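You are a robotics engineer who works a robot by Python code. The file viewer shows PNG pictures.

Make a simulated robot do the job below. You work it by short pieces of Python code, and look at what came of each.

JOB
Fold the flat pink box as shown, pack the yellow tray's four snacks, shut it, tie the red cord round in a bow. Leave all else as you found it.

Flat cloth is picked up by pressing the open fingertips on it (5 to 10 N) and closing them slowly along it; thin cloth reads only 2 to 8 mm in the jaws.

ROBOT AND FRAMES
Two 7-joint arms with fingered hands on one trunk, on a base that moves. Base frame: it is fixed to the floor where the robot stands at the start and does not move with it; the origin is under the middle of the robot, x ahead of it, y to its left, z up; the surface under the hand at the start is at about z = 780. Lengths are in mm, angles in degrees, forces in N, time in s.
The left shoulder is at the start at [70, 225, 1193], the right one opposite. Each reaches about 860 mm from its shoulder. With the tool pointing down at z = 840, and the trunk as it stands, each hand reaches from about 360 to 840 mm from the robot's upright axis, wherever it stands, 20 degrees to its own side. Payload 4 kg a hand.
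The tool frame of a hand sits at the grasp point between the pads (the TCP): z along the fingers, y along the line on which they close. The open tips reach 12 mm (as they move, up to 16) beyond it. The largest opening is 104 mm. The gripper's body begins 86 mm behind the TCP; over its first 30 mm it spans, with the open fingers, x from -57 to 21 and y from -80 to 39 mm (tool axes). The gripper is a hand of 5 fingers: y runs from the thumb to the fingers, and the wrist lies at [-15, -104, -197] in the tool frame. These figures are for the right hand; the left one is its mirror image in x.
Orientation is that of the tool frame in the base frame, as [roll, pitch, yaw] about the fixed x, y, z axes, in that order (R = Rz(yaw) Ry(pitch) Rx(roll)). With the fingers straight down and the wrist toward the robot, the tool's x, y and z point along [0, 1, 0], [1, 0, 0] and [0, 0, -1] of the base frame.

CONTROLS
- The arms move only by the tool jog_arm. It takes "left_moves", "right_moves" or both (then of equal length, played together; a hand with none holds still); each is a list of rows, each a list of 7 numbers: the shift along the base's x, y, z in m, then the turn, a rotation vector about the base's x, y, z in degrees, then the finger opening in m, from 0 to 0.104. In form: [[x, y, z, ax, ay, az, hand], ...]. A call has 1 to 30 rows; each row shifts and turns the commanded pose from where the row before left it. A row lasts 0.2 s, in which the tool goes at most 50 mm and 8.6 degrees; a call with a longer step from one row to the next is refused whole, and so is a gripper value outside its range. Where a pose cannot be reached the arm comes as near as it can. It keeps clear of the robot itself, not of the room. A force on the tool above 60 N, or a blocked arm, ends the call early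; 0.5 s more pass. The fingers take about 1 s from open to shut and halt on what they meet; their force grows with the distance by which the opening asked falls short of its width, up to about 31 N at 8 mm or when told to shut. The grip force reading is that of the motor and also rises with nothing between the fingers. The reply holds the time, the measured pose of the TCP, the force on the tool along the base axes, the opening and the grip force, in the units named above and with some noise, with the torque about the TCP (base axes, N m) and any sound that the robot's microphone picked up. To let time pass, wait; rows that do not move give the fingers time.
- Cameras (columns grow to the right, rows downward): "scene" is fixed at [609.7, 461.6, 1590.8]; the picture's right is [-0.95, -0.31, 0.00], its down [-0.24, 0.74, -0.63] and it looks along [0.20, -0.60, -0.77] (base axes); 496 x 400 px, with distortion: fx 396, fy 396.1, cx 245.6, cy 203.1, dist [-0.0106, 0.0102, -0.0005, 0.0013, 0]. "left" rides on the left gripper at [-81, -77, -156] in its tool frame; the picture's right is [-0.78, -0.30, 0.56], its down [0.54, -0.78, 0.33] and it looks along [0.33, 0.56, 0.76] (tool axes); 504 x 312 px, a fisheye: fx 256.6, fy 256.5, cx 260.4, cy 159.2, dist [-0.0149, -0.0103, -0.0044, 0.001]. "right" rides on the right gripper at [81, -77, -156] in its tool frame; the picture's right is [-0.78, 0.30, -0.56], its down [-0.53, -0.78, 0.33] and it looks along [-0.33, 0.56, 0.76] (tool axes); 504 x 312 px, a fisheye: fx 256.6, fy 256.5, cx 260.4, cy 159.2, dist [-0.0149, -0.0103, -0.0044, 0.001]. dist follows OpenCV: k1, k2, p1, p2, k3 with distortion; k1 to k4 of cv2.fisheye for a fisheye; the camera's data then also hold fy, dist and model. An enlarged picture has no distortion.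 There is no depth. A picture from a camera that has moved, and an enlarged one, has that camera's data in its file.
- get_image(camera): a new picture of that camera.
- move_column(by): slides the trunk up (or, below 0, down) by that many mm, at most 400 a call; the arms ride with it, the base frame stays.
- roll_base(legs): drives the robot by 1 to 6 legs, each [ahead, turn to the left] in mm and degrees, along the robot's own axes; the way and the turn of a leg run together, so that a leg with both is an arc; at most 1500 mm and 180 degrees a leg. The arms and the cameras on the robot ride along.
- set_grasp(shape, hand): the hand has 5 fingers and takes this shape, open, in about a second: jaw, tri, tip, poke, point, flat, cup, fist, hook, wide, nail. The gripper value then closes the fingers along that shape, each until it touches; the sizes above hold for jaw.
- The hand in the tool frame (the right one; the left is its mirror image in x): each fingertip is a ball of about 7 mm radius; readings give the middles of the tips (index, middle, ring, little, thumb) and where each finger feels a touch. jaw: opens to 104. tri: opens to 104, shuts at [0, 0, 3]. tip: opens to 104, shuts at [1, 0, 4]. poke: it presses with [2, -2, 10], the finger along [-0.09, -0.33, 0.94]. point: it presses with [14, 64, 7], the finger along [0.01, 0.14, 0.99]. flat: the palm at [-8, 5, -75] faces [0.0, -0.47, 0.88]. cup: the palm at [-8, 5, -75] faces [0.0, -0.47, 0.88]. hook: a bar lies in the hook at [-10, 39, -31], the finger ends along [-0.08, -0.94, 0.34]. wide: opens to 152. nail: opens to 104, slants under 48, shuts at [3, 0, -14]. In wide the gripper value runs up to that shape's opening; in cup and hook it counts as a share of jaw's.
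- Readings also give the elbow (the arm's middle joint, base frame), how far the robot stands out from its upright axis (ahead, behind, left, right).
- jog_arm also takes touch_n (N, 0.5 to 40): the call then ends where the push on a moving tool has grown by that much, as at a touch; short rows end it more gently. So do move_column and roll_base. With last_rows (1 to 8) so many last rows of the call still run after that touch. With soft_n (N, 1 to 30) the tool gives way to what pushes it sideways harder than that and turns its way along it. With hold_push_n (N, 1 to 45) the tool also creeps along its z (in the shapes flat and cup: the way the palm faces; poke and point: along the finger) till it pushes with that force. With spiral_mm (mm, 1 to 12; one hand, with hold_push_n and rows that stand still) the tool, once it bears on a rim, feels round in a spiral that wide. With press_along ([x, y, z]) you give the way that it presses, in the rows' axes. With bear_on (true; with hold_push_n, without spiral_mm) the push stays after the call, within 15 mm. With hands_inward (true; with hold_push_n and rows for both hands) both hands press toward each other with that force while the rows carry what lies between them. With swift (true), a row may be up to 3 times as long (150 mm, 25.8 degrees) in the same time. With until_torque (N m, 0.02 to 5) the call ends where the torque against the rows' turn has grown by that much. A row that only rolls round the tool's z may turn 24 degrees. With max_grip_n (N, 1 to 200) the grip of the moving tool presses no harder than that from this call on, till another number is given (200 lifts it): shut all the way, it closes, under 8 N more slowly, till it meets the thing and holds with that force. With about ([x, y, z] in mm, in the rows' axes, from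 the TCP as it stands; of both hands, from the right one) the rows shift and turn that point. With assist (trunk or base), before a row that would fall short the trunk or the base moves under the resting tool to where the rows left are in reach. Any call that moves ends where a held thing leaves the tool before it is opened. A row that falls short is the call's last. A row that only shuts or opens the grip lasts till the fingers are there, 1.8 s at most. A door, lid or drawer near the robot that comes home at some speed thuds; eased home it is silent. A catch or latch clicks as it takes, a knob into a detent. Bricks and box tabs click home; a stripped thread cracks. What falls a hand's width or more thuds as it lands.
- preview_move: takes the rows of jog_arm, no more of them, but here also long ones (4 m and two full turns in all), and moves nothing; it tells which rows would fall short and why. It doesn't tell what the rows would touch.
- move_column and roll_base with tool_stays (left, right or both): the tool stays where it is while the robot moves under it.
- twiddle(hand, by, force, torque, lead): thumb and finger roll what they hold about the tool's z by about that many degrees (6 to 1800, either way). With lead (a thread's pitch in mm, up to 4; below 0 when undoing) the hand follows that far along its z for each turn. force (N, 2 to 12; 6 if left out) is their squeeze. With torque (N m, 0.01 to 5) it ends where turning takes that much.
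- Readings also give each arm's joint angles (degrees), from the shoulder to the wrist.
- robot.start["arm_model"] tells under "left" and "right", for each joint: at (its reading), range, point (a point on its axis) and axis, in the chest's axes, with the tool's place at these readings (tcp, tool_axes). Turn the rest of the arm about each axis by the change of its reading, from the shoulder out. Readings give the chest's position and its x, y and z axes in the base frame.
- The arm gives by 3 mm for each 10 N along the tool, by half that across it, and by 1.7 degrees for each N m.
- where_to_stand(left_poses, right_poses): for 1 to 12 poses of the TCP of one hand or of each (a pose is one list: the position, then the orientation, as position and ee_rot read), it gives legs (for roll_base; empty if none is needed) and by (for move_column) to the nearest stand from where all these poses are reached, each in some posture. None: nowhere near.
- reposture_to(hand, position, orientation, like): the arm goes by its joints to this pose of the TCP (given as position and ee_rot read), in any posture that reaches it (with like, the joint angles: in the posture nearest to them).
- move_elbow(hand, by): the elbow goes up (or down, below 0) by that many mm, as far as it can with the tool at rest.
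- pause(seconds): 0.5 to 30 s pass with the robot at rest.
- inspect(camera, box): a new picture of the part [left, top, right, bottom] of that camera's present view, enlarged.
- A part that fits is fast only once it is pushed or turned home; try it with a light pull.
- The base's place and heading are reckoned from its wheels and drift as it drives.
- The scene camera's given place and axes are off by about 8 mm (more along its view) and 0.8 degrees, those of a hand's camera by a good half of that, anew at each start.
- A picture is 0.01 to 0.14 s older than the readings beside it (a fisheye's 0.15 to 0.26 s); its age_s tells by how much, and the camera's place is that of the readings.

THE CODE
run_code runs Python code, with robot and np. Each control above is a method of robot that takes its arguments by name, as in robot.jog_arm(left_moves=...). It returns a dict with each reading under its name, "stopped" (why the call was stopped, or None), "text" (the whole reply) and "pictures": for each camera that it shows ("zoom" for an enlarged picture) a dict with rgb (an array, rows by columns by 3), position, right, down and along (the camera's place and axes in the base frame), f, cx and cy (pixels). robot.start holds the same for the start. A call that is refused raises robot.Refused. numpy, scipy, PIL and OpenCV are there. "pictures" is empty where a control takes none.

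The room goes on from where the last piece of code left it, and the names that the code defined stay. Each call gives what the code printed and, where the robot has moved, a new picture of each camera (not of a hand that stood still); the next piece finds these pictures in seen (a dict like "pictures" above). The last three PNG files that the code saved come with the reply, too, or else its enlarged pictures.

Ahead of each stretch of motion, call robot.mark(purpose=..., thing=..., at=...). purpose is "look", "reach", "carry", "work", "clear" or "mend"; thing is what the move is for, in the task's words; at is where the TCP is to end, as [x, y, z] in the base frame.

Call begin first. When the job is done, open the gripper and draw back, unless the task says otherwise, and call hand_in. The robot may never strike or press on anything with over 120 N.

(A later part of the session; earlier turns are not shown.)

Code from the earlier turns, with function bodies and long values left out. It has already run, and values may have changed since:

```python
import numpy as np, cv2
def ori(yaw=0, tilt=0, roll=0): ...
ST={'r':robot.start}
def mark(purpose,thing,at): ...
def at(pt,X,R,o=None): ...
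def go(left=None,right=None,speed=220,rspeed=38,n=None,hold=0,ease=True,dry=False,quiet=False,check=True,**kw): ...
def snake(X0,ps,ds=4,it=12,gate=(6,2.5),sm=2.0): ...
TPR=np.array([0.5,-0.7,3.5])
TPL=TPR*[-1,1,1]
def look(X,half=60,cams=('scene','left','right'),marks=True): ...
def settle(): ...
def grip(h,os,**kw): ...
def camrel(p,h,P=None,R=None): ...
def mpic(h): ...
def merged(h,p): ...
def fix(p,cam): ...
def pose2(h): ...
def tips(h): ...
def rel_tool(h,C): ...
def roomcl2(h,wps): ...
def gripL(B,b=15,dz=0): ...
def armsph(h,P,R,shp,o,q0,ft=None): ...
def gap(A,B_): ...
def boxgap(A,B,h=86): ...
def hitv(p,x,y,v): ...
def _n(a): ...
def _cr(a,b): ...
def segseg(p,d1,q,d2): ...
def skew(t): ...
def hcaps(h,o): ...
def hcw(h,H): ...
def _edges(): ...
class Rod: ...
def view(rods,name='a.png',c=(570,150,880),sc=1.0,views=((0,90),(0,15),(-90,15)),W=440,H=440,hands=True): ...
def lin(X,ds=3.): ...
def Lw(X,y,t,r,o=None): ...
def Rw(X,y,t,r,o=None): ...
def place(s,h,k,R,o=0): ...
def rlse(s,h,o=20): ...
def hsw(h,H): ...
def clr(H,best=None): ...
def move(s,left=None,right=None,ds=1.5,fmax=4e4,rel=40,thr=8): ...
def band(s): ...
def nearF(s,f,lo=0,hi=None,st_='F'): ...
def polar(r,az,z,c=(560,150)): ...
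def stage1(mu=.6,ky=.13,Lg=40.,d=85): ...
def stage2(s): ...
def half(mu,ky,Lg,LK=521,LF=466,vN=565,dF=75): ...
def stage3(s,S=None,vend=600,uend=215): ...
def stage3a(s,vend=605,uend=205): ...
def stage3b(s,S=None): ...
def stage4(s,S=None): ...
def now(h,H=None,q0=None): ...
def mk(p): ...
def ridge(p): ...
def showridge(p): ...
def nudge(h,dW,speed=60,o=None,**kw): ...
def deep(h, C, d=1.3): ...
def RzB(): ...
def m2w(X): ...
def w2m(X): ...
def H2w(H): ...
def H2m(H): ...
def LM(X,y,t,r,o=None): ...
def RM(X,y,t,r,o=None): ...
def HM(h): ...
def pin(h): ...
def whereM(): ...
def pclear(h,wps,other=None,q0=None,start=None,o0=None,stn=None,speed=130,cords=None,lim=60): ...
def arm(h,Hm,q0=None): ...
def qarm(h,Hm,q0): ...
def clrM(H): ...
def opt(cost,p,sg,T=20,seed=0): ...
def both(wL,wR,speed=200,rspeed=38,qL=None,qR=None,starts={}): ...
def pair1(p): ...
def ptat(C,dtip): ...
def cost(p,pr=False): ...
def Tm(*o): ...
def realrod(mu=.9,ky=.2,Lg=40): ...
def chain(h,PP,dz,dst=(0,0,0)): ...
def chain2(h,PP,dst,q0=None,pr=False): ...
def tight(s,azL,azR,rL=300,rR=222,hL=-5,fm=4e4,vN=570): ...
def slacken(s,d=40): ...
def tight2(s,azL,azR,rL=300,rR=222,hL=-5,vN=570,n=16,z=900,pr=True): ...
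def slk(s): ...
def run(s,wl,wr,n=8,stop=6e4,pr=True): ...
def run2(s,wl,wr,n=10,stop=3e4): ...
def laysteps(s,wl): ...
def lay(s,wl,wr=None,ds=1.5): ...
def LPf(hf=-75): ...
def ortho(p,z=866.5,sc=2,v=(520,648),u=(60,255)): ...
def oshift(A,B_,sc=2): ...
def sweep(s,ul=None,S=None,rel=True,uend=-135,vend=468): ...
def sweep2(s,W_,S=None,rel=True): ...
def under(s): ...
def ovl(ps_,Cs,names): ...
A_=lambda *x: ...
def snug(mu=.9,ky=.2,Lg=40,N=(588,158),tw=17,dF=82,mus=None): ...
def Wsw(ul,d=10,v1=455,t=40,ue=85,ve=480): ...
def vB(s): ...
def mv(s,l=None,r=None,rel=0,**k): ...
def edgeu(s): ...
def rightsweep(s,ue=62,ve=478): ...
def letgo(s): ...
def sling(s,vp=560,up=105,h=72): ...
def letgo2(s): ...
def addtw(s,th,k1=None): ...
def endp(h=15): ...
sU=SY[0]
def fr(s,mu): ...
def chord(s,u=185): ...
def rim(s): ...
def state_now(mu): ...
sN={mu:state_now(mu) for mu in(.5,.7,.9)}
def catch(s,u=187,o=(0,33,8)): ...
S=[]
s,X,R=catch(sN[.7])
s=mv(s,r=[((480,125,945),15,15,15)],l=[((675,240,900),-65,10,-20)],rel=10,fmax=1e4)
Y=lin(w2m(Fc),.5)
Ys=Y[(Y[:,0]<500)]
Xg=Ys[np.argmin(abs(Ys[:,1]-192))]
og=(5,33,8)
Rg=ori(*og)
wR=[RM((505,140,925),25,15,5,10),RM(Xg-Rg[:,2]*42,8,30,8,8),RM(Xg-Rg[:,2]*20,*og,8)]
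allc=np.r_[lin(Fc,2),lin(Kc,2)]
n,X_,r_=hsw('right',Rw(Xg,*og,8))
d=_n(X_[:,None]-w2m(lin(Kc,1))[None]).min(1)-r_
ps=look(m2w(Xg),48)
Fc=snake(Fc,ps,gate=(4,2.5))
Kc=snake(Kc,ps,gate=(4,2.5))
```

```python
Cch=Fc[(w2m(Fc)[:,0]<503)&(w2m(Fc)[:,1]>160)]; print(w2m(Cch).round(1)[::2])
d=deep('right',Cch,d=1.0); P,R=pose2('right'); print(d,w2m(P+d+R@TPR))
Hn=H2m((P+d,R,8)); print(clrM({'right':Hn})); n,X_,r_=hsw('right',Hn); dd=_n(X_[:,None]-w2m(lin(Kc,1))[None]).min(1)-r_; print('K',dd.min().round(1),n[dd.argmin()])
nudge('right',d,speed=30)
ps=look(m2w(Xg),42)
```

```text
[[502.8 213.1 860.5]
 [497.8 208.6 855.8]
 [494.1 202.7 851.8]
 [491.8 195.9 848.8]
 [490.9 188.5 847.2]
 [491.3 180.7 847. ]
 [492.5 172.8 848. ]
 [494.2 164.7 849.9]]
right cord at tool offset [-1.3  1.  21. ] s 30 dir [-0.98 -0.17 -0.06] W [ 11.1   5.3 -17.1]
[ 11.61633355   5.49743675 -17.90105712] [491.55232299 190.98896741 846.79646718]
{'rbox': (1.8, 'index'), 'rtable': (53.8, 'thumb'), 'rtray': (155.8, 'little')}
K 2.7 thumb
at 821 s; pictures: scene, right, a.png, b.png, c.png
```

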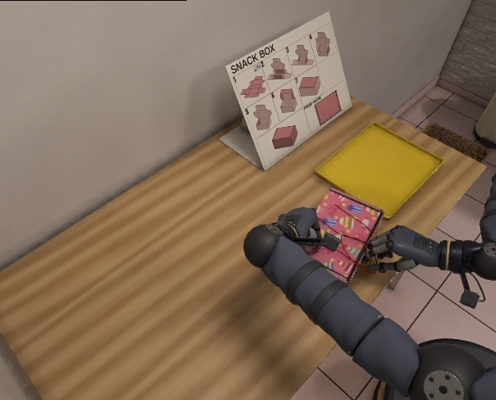

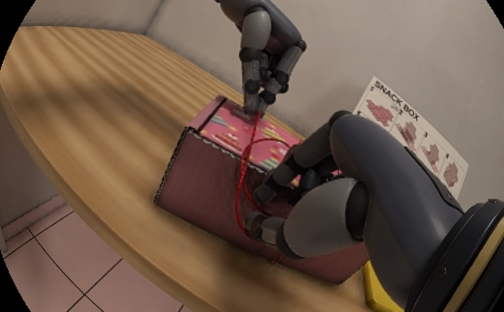

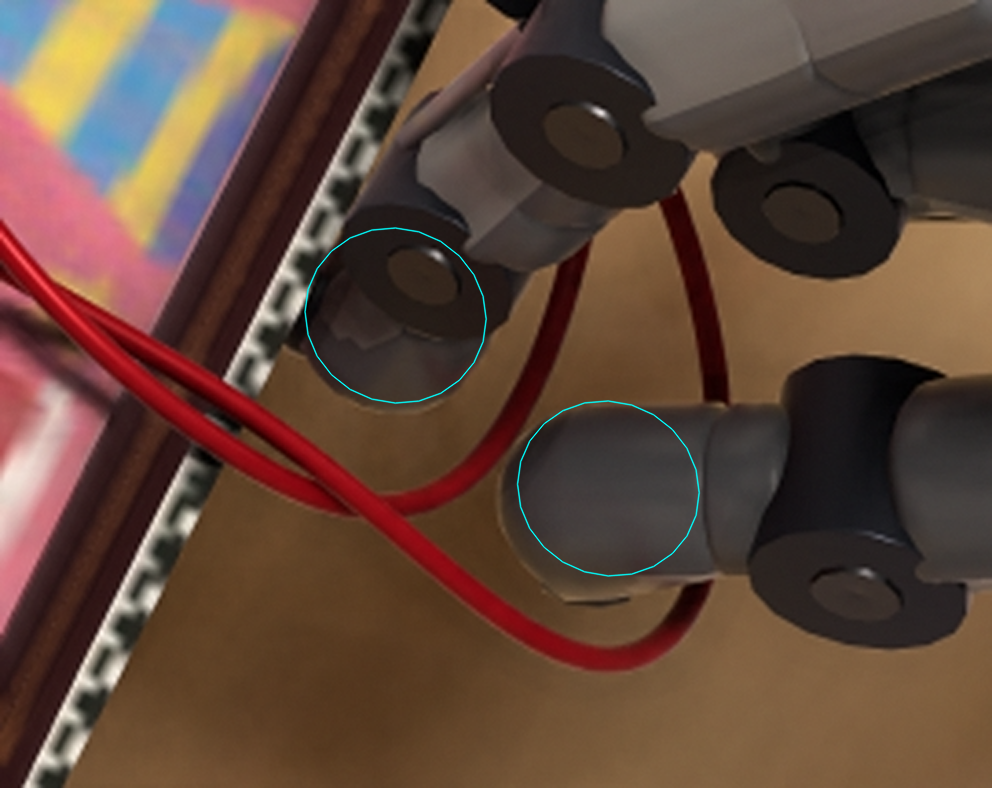

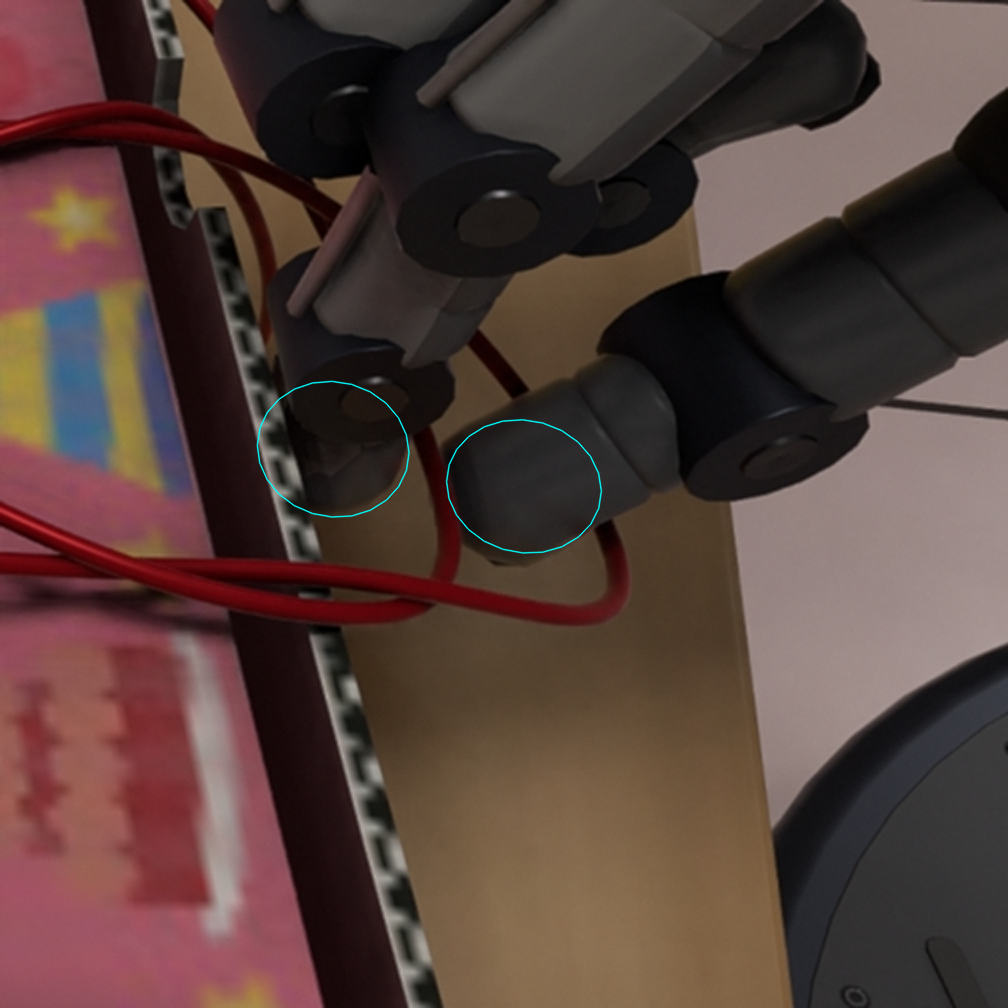

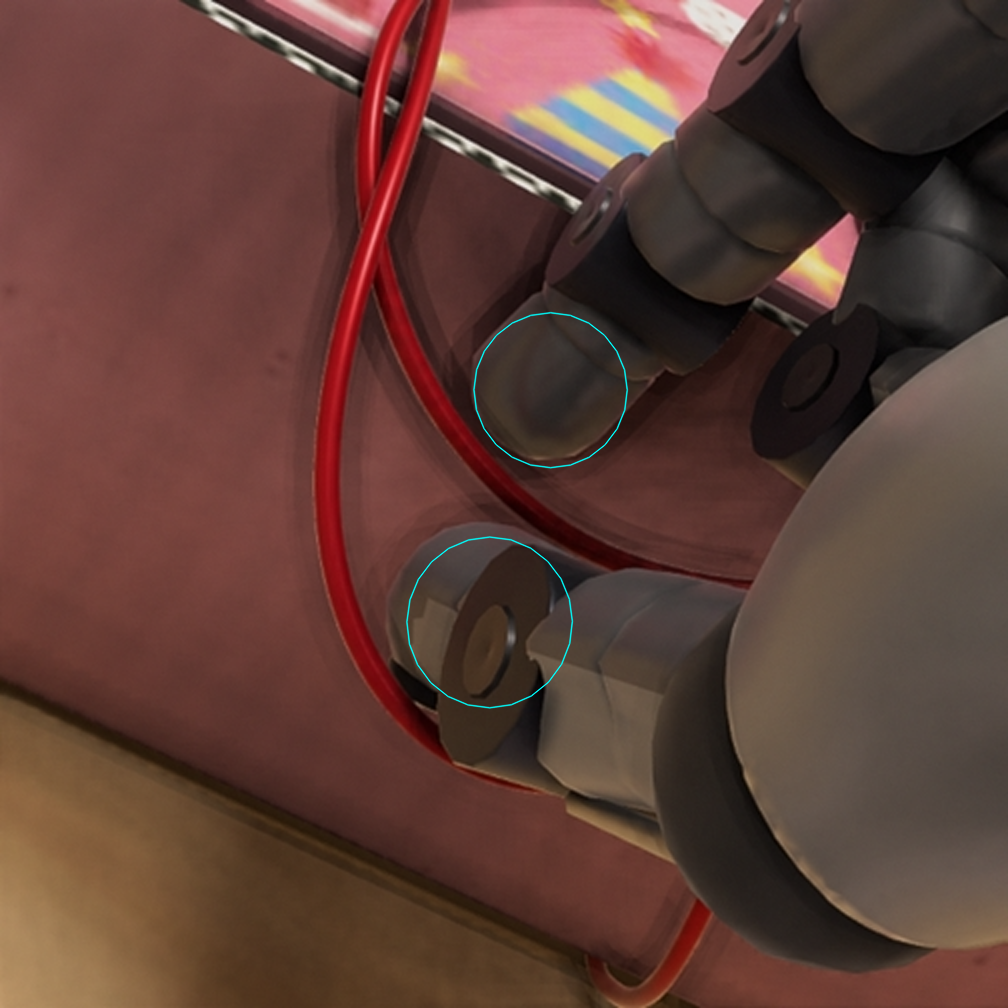

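```python
Cch=snake(Cch,ps,gate=(3,2)); d=deep('right',Cch,d=1.0); print(d)
if _n(d)>1.2: nudge('right',d,speed=20)
grip('right',[4,1,0,0],max_grip_n=4)
P,R=pose2('right'); mark('work','red cord',P-R[:,2]*22)
nudge('right',-R[:,2]*22,speed=30)
ps=look(m2w(Xg+[0,0,12]),55); whereM(); print(ST['r']['right_fingertips'],ST['r']['right_gripper_width'])
```

```text
len 62 seen [13 11 15] of 16 rms [0.85 0.26 0.24]
right cord at tool offset [-0.2 -0.5 -0.6] s 32 dir [-0.98 -0.14 -0.1 ] W [-0.6 -0.4  0.2]
[-0.11316557 -0.23164736 -0.62904012]
  >>  Lmean [-0.   -0.16 -0.09] | Rmean [ 0.17  0.07 -0.14]
right w 0.0 g 4.5 [2.3 0.4 3.3] [-0.3 -6.   3.7] d 6.9 
L pinch(M) [601.8 222.6 882.8] ytr [-75.  10. -25.]
R pinch(M) [480.8 187.3 863.8] ytr [ 5. 33.  8.]
[[2.3, 0.4, 3.3], [-8.0, -3.2, -55.0], [-24.8, -6.4, -61.8], [-36.1, -7.1, -67.6], [-0.3, -6.0, 3.7]] 0.0
at 825 s; pictures: scene, right, a.png, b.png, c.png
```

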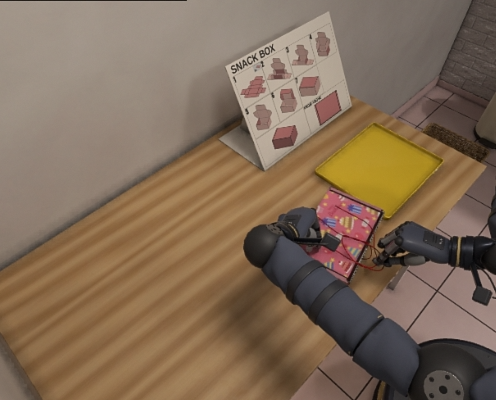

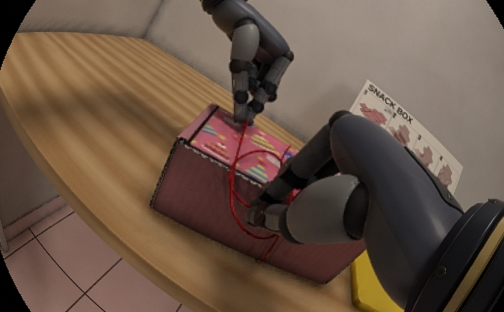

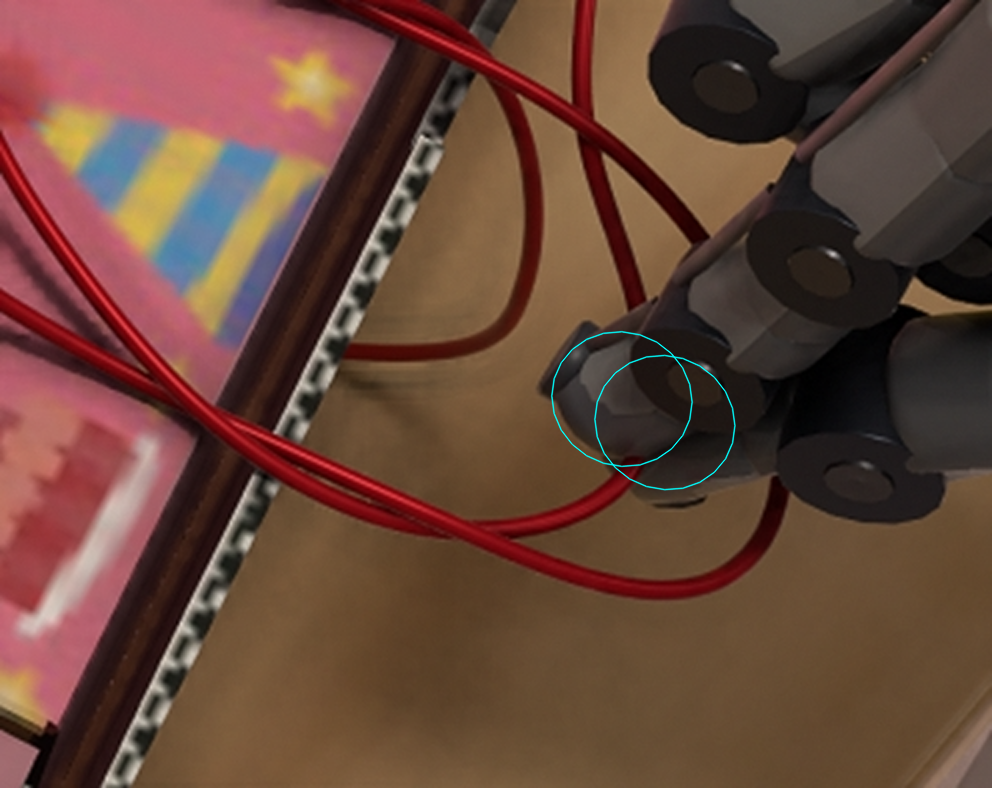

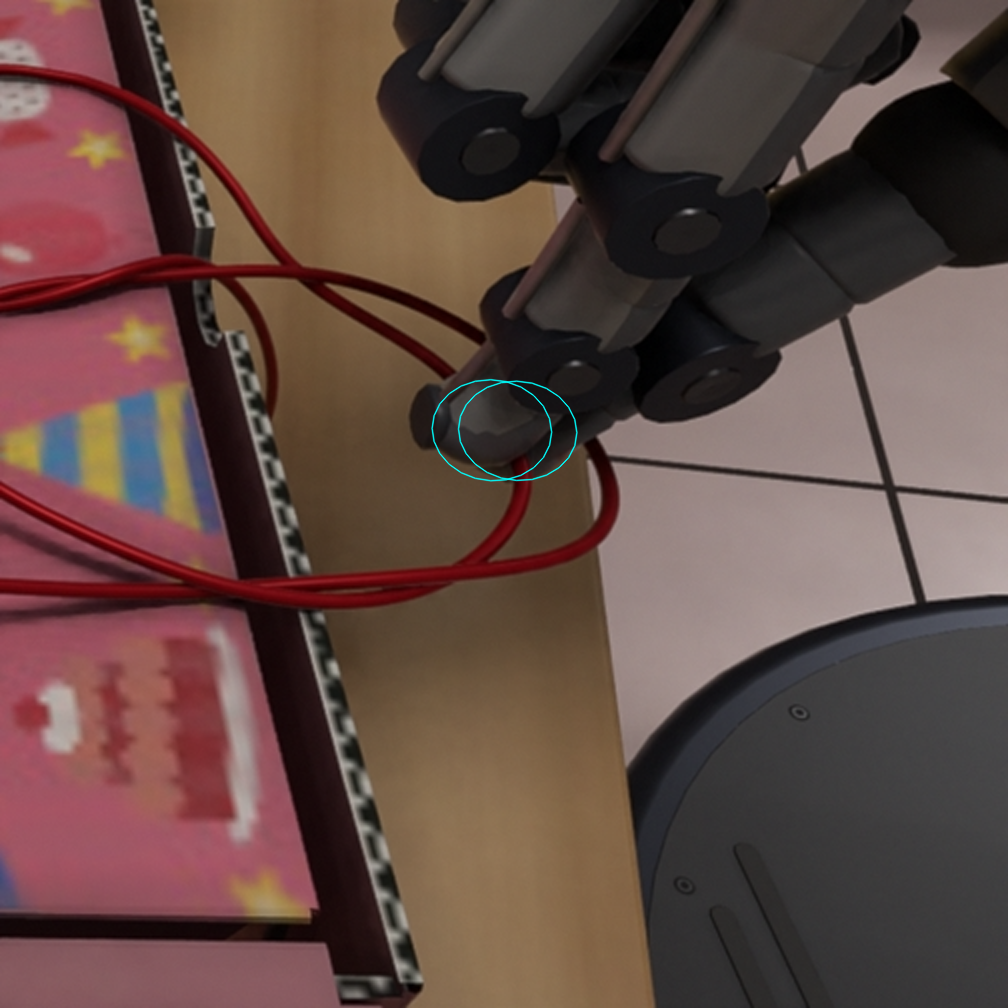

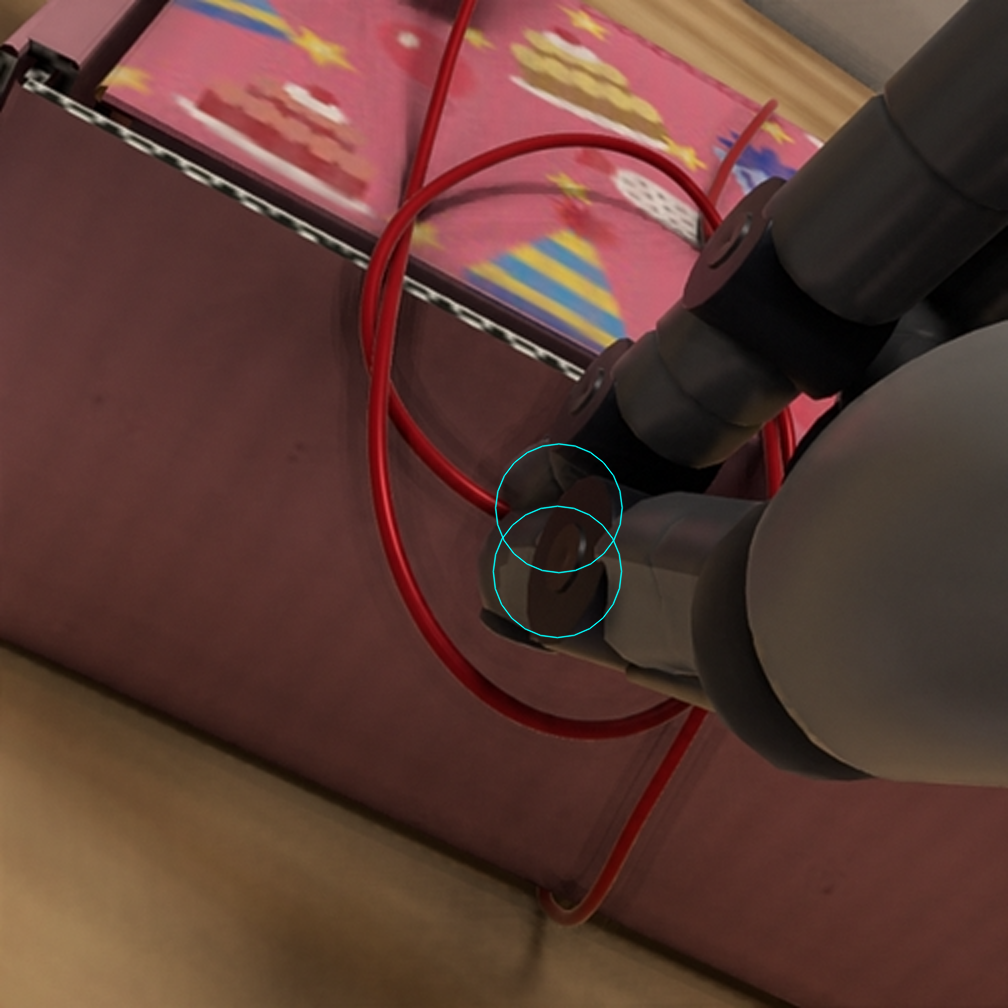

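```python
def base1(mu):
    s,X,R=catch(sN[mu],191,(5,33,8)); return mv(s,r=[((480.8,187.3,863.8),5,33,8)],rel=10)
sP={mu:base1(mu) for mu in(.5,.7,.9)}
def shrink(s,S=None,Rend=(470,120,950),Lend=(690,255,905)):
    for r_,l_ in((((468,178,900),7,26,10),((604,223,884),-75,10,-25)),(((465,155,925),12,20,12),((640,230,890),-72,10,-25)),(((470,135,940),15,16,15),((668,243,898),-66,10,-20)),((Rend,18,14,15),(Lend,-60,12,-18))):
        s=mv(s,r=[r_],l=[l_],rel=5,fmax=1.5e4)
        if S is not None: S.append(s)
    print({h:round(f) for h,f in s.F.items()}); return s
S=[]; s=shrink(sP[.7],S); 
view(S[1:]+[shrink(sP[.5]),shrink(sP[.9])],'c.png',W=380,H=260,sc=2,c=(530,155,890),hands=False); SD=S
```

```text
close {'rbox': (-2.9, 'index')}
moved [ 0.1  0.1 -0.1] from tip 186
right grab at [493. 191. 852.] tip dir in tool [-0.95 -0.3  -0.01]
   close {'rbox': (1.4, 'index')}
   close {'rbox': (-3.2, 'index')}
moved [ 0.   0.1 -0.1] from tip 186
right grab at [494. 193. 852.] tip dir in tool [-0.95 -0.32 -0.02]
   close {'rbox': (1.1, 'index')}
   close {'rbox': (-1.3, 'index')}
moved [ 0.1  0.2 -0.2] from tip 186
right grab at [492. 190. 849.] tip dir in tool [-0.97 -0.26 -0.03]
   close {'rbox': (2.9, 'index')}
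{'left': 3902, 'right': 4070}
{'left': 2273, 'right': 2449}
taut at 15 / 18 {'left': array([689., 254., 907.]), 'right': array([470., 120., 952.])}
{'left': 8167, 'right': 8558}
at 825 s; pictures: c.png
```

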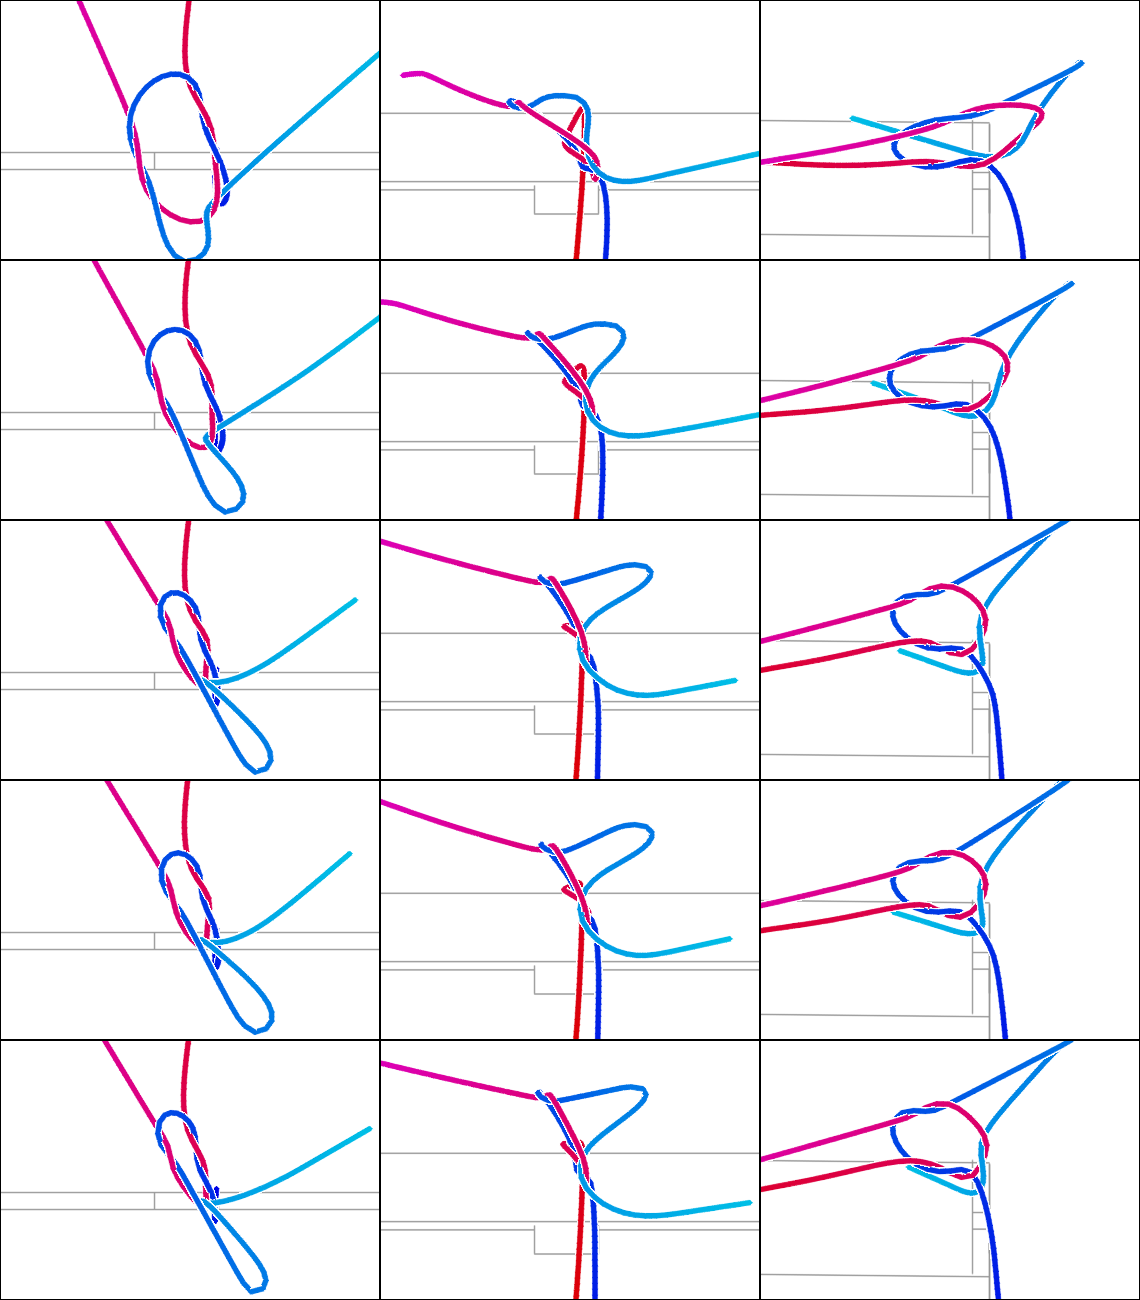

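```python
sQ=SD[-1]
def letgoL(s,up=(0,15,60)):
    s=s.cp(); P,R,_=s.H['left']; rlse(s,'left',16); s.move(left=[(P-R[:,2]*25,R,16),(P-R[:,2]*25+up,R,12)],ds=3,rel=150,thr=-9); return s
OP={'a':[((630,300,915),-45,10,-18),((530,305,915),-20,10,-15),((455,255,890),0,15,-15),((440,225,850),10,20,-15)],
    'b':[((620,280,950),-45,10,-18),((500,260,980),-20,5,-15),((430,215,920),0,10,-15),((445,215,850),10,20,-15)],
    'c':[((630,300,915),-45,10,-18),((540,320,910),-30,10,-15),((490,315,880),-20,15,-15)]}
S=[]
for k,w in OP.items():
    s=mv(sQ,l=w,rel=20,fmax=1e4); S+=[s,letgoL(s)]
view(S,'c.png',W=380,H=230,sc=1.3,c=(520,190,860),hands=False); SE=S
```

```text
at 825 s; pictures: c.png
```

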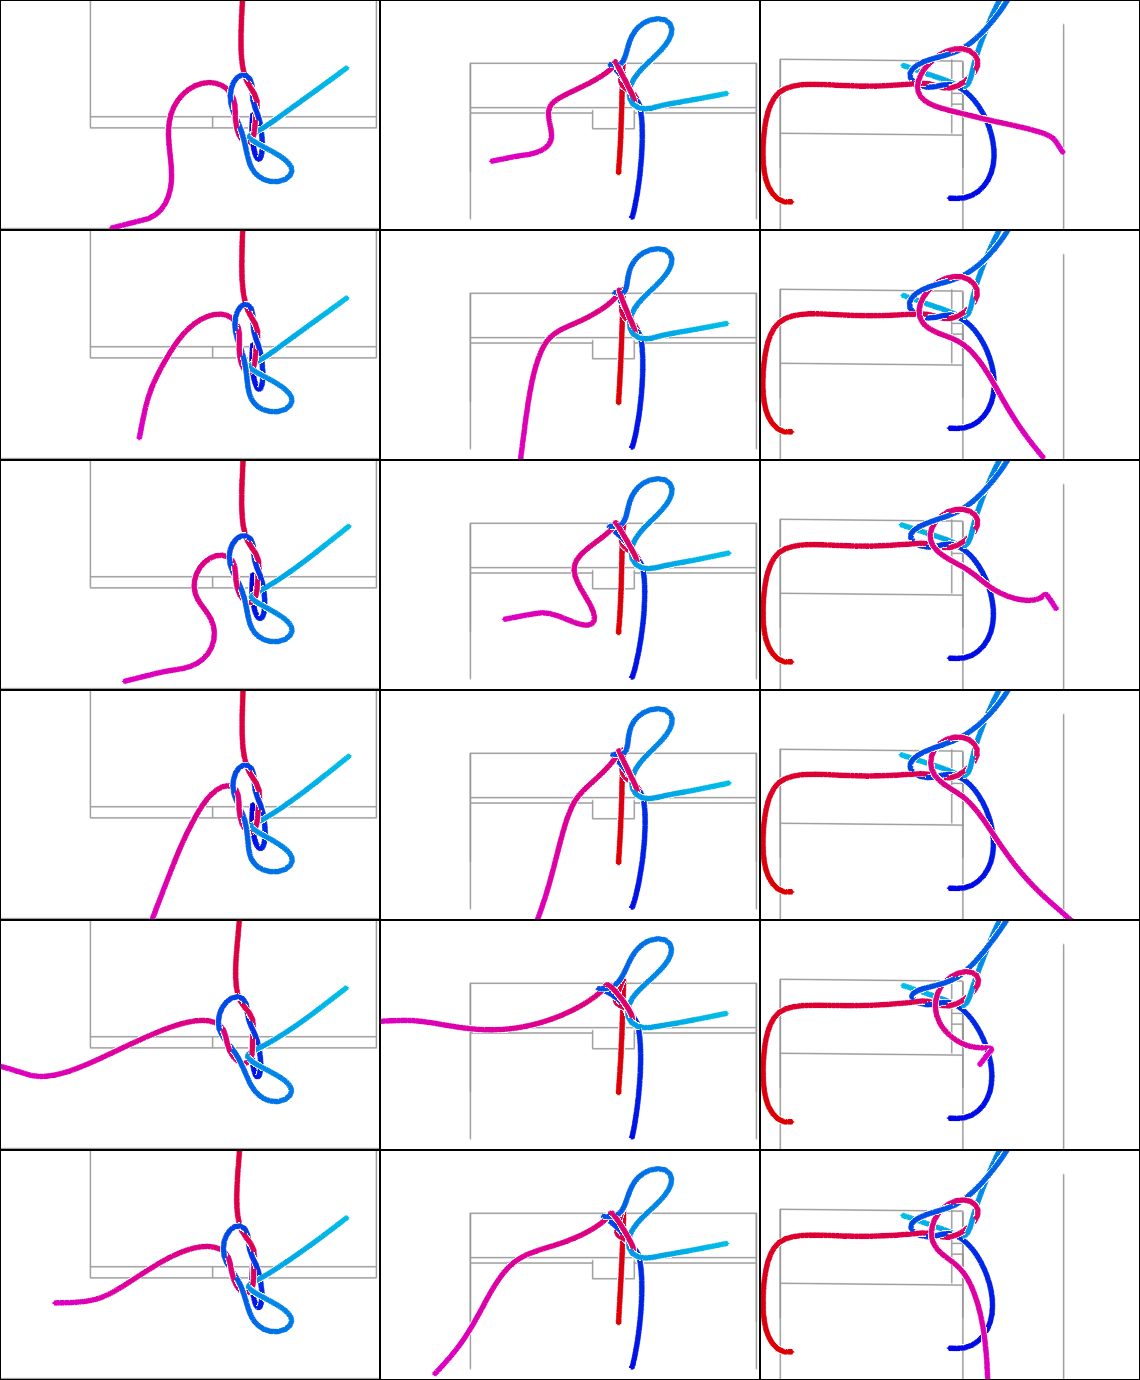

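```python
def regL(s,d=62,o=(-80,10,25)):
    s=s.cp(); k=s.idx('K',d); R=ori(*o); X=(s.x[k]+s.x[k+1])/2
    s.H['left']=at(TPL,X-R[:,2]*35,R,10); s.move(left=[at(TPL,X,R,10)],rel=5,ds=1.5); print('moved',((s.x[k]+s.x[k+1])/2-X).round(1)); place(s,'left',k,R); s.relax(20); return s
def hole(s,ax=(0,1,0)):
    # largest free circle of the ring seen along u
    P=np.r_[lin(s.x[:s.nF],1.),lin(s.x[s.nF:],1.)]; F2=lin(s.x[:s.nF][::-1],1.); Q=P[(abs(P[:,1]-F2[150,1]-5)<16)]; best=(0,)
    for v in range(505,575):
        for z in range(872,915):
            D=Q[:,[0,2]]-[v,z]; r=_n(D); m=r.min()
            if m>best[0]:
                a=np.sort(np.arctan2(*D[r<35].T))
                if len(a)>5 and max(np.diff(a).max(),2*np.pi-a[-1]+a[0])<.5: best=(m,v,z,Q[r<m+6,1].mean())
    return np.round(best,1)
S=[]
for s_0 in (SE[1],SE[3]):
    s=regL(s_0); h=hole(s); print(h); S.append(s)
    s=mv(s,l=[((470,235,880),-50,10,0),((510,240,905),-15,10,-35),((h[1],228,h[2]+8),0,10,-52)],rel=30); print('tip',s.x[-1].round(),(s.x[-1]-s.x[-3]).round(),hole(s)); S.append(s)
view(S,'c.png',W=380,H=260,sc=1.6,c=(520,190,875)); SF=S
```

```text
moved [ 0.1  0.2 -0.1]
left grab at [484. 221. 832.] tip dir in tool [-0.77 -0.35  0.53]
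[ 15.3 519.  886.  145.3]
tip [525. 168. 881.] [  1. -11.  -5.] [ 14.  518.  885.  147.4]
moved [ 0.3  0.1 -0.3]
left grab at [466. 207. 811.] tip dir in tool [-0.84 -0.42  0.34]
[ 14.7 519.  885.  144.9]
tip [523. 167. 893.] [  1. -12.  -2.] [ 13.9 518.  885.  145.4]
at 825 s; pictures: c.png
```

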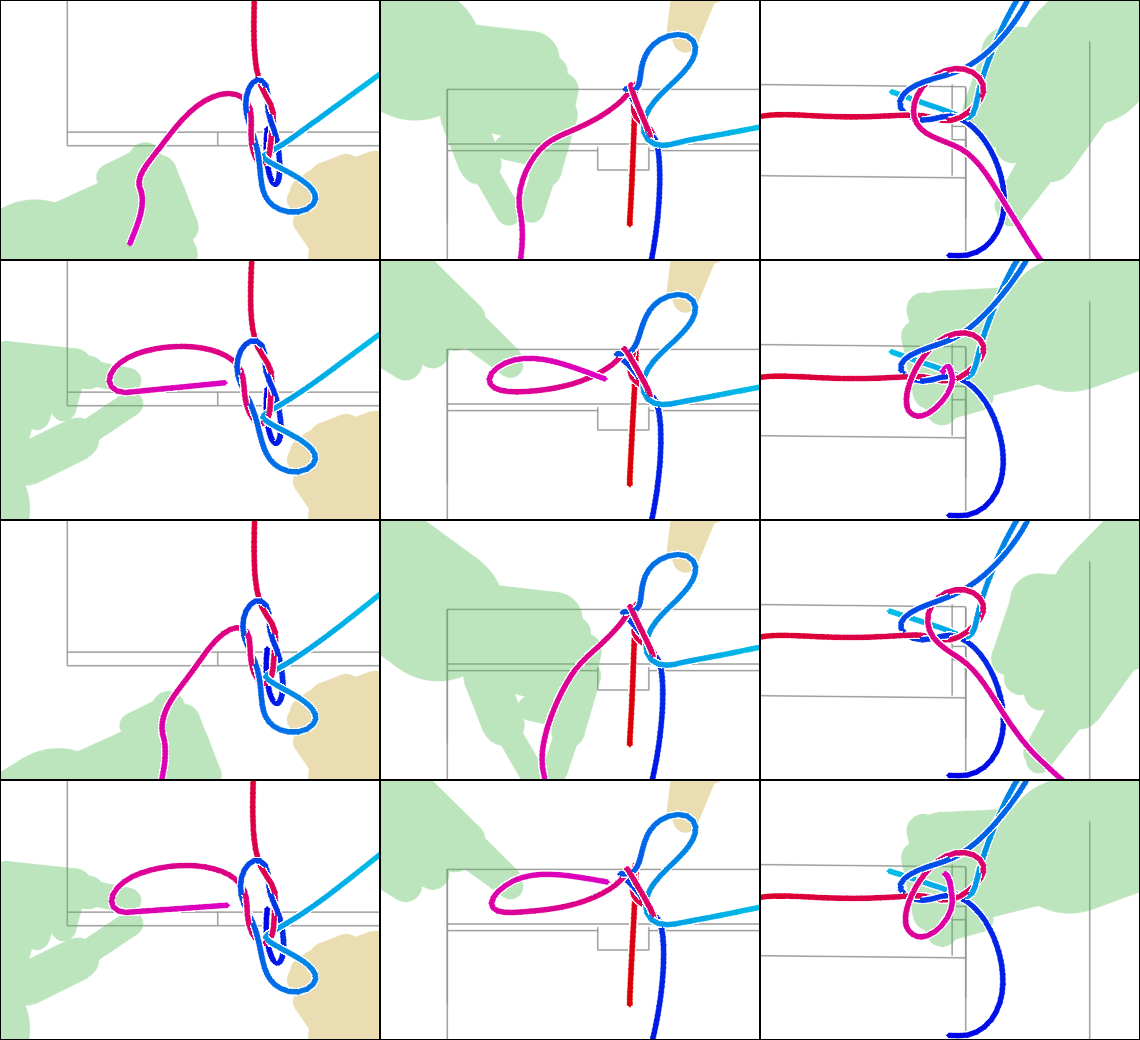

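```python
def bowlen(s):
    # lengths along each strand between its visits to the knot
    F2=lin(s.x[:s.nF][::-1],1.); K2=lin(s.x[s.nF:],1.); D=_n(F2[:,None]-K2[None]); out=[]
    for A,d in((F2,D.min(1)),(K2,D.min(0))):
        c=np.where(d<4.0)[0]; g=np.where(np.diff(c)>45)[0]; out.append(([int(c[i+1]-c[i]) for i in g],int(len(A)-c[-1])))
    return 'F loop %s tail %d | K loop %s tail %d'%(*out[0],*out[1])
S=[]; s=SF[1]; h=hole(s)
s=mv(s,l=[((h[1],205,h[2]+12),0,10,-52),((h[1],168,h[2]+10),0,10,-50)],rel=20); S.append(s); print(s.x[-1].round(),bowlen(s))
s2=mv(s,r=[((465,105,965),18,14,15)],rel=10,fmax=5e3); S.append(s2); print(bowlen(s2),s2.F)
def letgoL2(s):
    s=s.cp(); P,R,_=s.H['left']; rlse(s,'left',12); s.move(left=[(P-R[:,2]*30,R,12),(P-R[:,2]*30+[0,10,50],R,12)],ds=3,rel=150,thr=-9); return s
for x in(s,s2): y=letgoL2(x); S.append(y); print(bowlen(y),y.x[-1].round())
view(S,'c.png',W=380,H=260,sc=1.8,c=(520,160,890),hands=False); SG=S
```

```text
[524. 109. 880.] F loop [155] tail 86 | K loop [] tail 177
F loop [155] tail 85 | K loop [] tail 176 {'right': np.float64(1043.9425919724993), 'left': np.float64(93.86818203816526)}
F loop [154] tail 85 | K loop [] tail 177 [518. 109. 875.]
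F loop [156] tail 85 | K loop [] tail 172 [519. 109. 887.]
at 825 s; pictures: c.png
```

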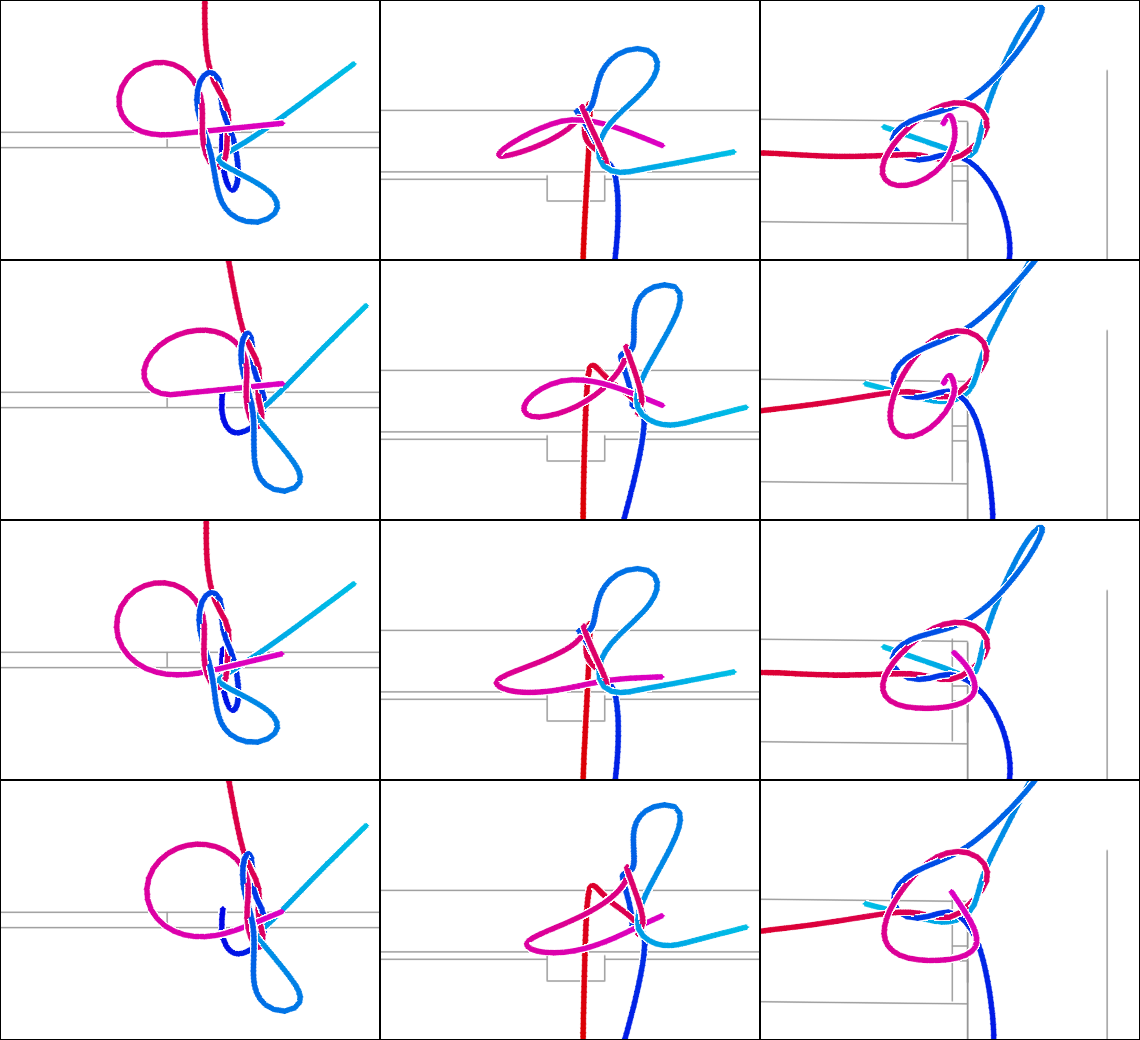

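```python
def thread(s_0,d=76,o=(-80,10,28),ro=-55):
    s=regL(s_0,d,o); h=hole(s)
    s=mv(s,l=[((470,245,880),-50,10,0),((510,252,905),-15,10,-35),((h[1],243,h[2]+12),0,10,ro)],rel=30); t=s.x[-1]; print('tip',t.round(),(t-s.x[-3]).round(),hole(s)); h=hole(s)
    X=np.array([h[1],243,h[2]+12])+np.array([h[1]+3,h[3]+14,h[2]+1])-t
    s=mv(s,l=[(X,0,10,ro),(X+[0,-25,2],0,10,ro),((X[0],h[3]+14,h[2]+6),0,10,ro+10)],rel=20); print(s.x[-1].round()); return s
sH=thread(SE[1]); sH2=letgoL2(sH); print(sH2.x[-1].round())
def pinK(s,ds_=22,o=(-30,15,-15)):
    s=s.cp(); F2=lin(s.x[:s.nF],1.); K_=s.x[s.nF:]; d=_n(K_[:,None]-F2[None]).min(1); c=np.where(d[:-16]<4)[0][-1]; k=s.nF+c+int(ds_/6); R=ori(*o); X=(s.x[k]+s.x[k+1])/2
    s.H['left']=at(TPL,X-R[:,2]*35,R,10); s.move(left=[at(TPL,X,R,10)],rel=5,ds=1.5); print('moved',((s.x[k]+s.x[k+1])/2-X).round(1)); place(s,'left',k,R); s.relax(10); return s,X
sI,X=pinK(sH2); S=[sH,sH2,sI]
s=sI
for l_,r_ in(((575,205,903),(462,112,940)),((590,220,903),(452,100,935)),((602,232,903),(440,88,930))):
    s=mv(s,l=[(l_,-35,15,-15)],r=[(r_,18,14,15)],ds=.8,fmax=4e4); print({h:round(f) for h,f in s.F.items()},bowlen(s),slk(s)); S.append(s)
view(S,'c.png',W=380,H=230,sc=1.7,c=(520,160,890),hands=False); SJ=S
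```

```text
moved [ 0.1  0.2 -0.1]
left grab at [490. 219. 842.] tip dir in tool [-0.8  -0.39  0.46]
tip [525. 177. 873.] [  1. -10.  -7.] [ 12.8 519.  884.  149.9]
[524.  95. 868.]
[524.  95. 868.]
   close {'lbox': (2.5, 'thumb')}
moved [-0.1 -0.2 -0.1]
left grab at [553. 169. 879.] tip dir in tool [ 0.92 -0.32  0.22]
{'right': 5689, 'left': 5434} F loop [170] tail 85 | K loop [147] tail 49 (8, 14, [540, 162, 886])
{'right': 14159, 'left': 14456} F loop [204] tail 70 | K loop [172] tail 40 (12, 10, [536, 164, 893])
{'right': 28240, 'left': 28755} F loop [234] tail 57 | K loop [196] tail 30 (14, 9, [535, 164, 897])
at 825 s; pictures: c.png
```

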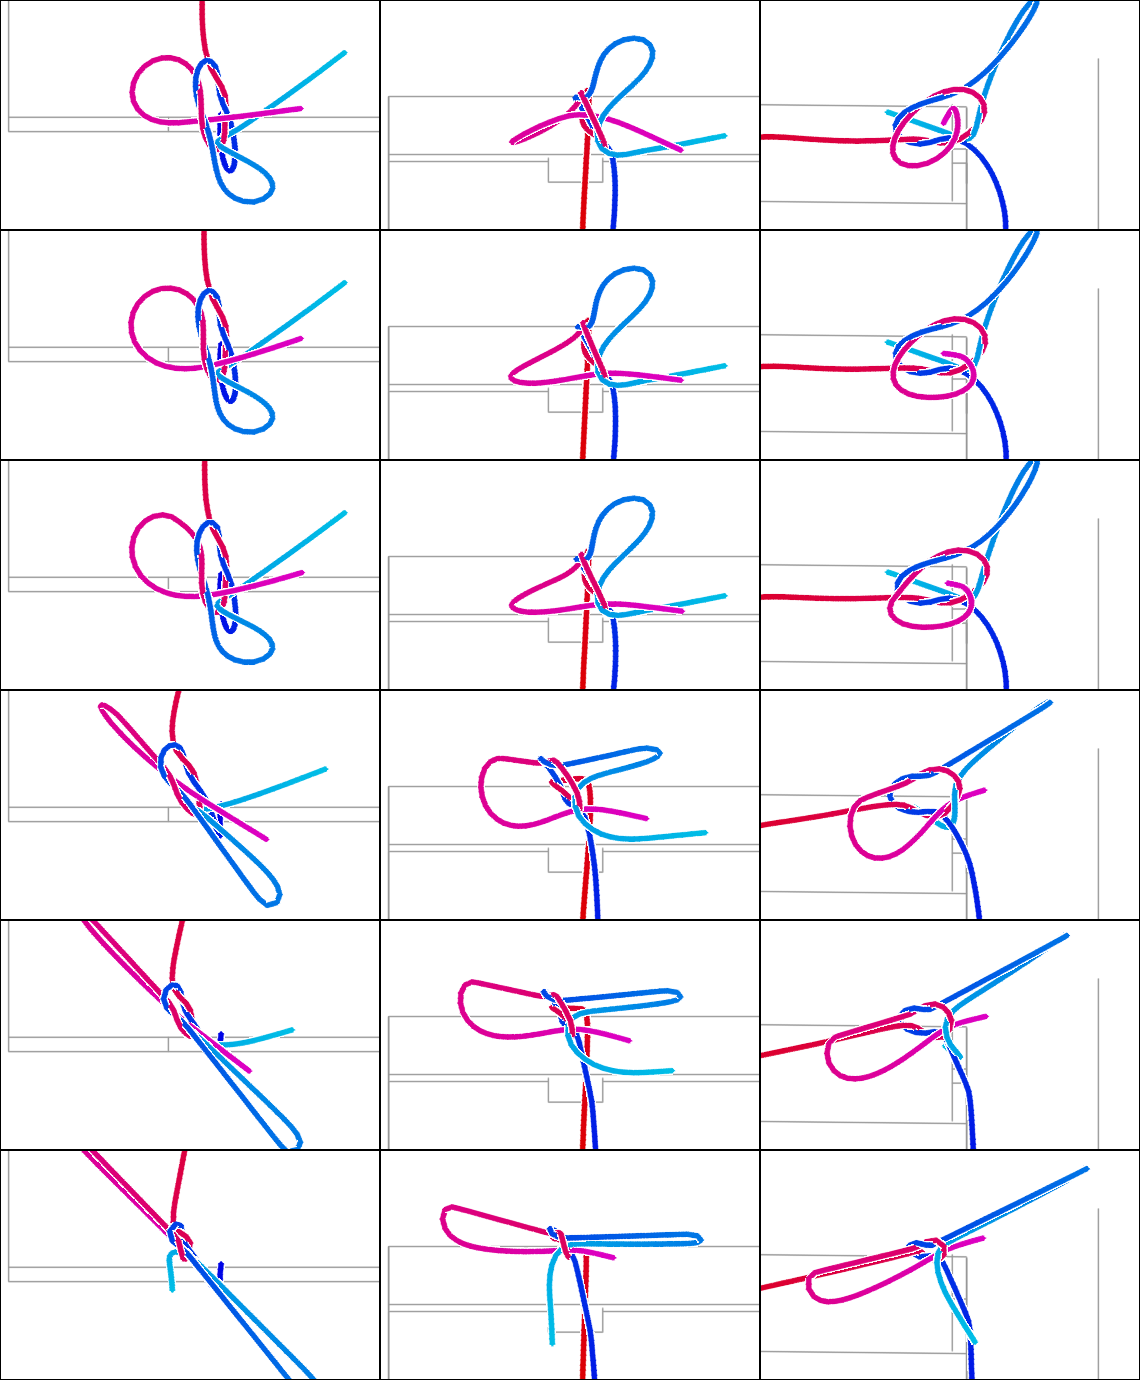

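```python
def shrink2(s,Rend,Lend,R3,L3):
    for r_,l_ in((((468,178,900),7,26,10),((604,223,884),-75,10,-25)),(((475,158,925),12,20,12),((640,230,890),-72,10,-25)),((R3,15,16,15),(L3,-66,10,-20)),((Rend,18,14,15),(Lend,-58,12,-18))):
        s=mv(s,r=[r_],l=[l_],rel=5,fmax=1.5e4)
    print({h:round(f) for h,f in s.F.items()},slk(s),hole(s),bowlen(s)); return s
S=[]
for Rend,Lend,R3,L3 in(((470,110,950),(695,275,905),(470,135,940),(668,245,898)),((495,105,960),(715,268,900),(490,135,945),(680,245,895)),((490,95,935),(705,285,895),(485,130,930),(675,250,892))):
    s=shrink2(sP[.7],Rend,Lend,R3,L3); S.append(s); print(pclear('left',[LM(L3,-66,10,-20,0),LM(Lend,-58,12,-18,0)],lim=70)[:2])
view(S,'c.png',W=380,H=230,sc=1.8,c=(530,160,890),hands=False); SK=S
```

```text
{'left': 5623, 'right': 5740} (12, 11, [536, 150, 891]) [ 12.4 534.  906.  154. ] F loop [168] tail 91 | K loop [] tail 203
({'box': (14, 'thumb')}, array([ 63.,  19., -52.,  36., 103., -66., -54.]))
taut at 21 / 29 {'left': array([708., 263., 902.]), 'right': array([494., 111., 960.])}
{'left': 7302, 'right': 6990} (9, 14, [541, 148, 891]) [ 13.7 549.  910.  156. ] F loop [154] tail 95 | K loop [] tail 196
({'box': (12, 'thumb'), 'joint': (41, 'q4/4')}, array([ 70.,   9., -51.,  12., 105., -69., -66.]))
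{'left': 4396, 'right': 4151} (7, 15, [543, 144, 885]) [  9.4 541.  896.  146.9] F loop [163] tail 98 | K loop [] tail 213
({'box': (12, 'thumb')}, array([ 65.,  15., -52.,  24., 104., -68., -62.]))
at 825 s; pictures: c.png
```

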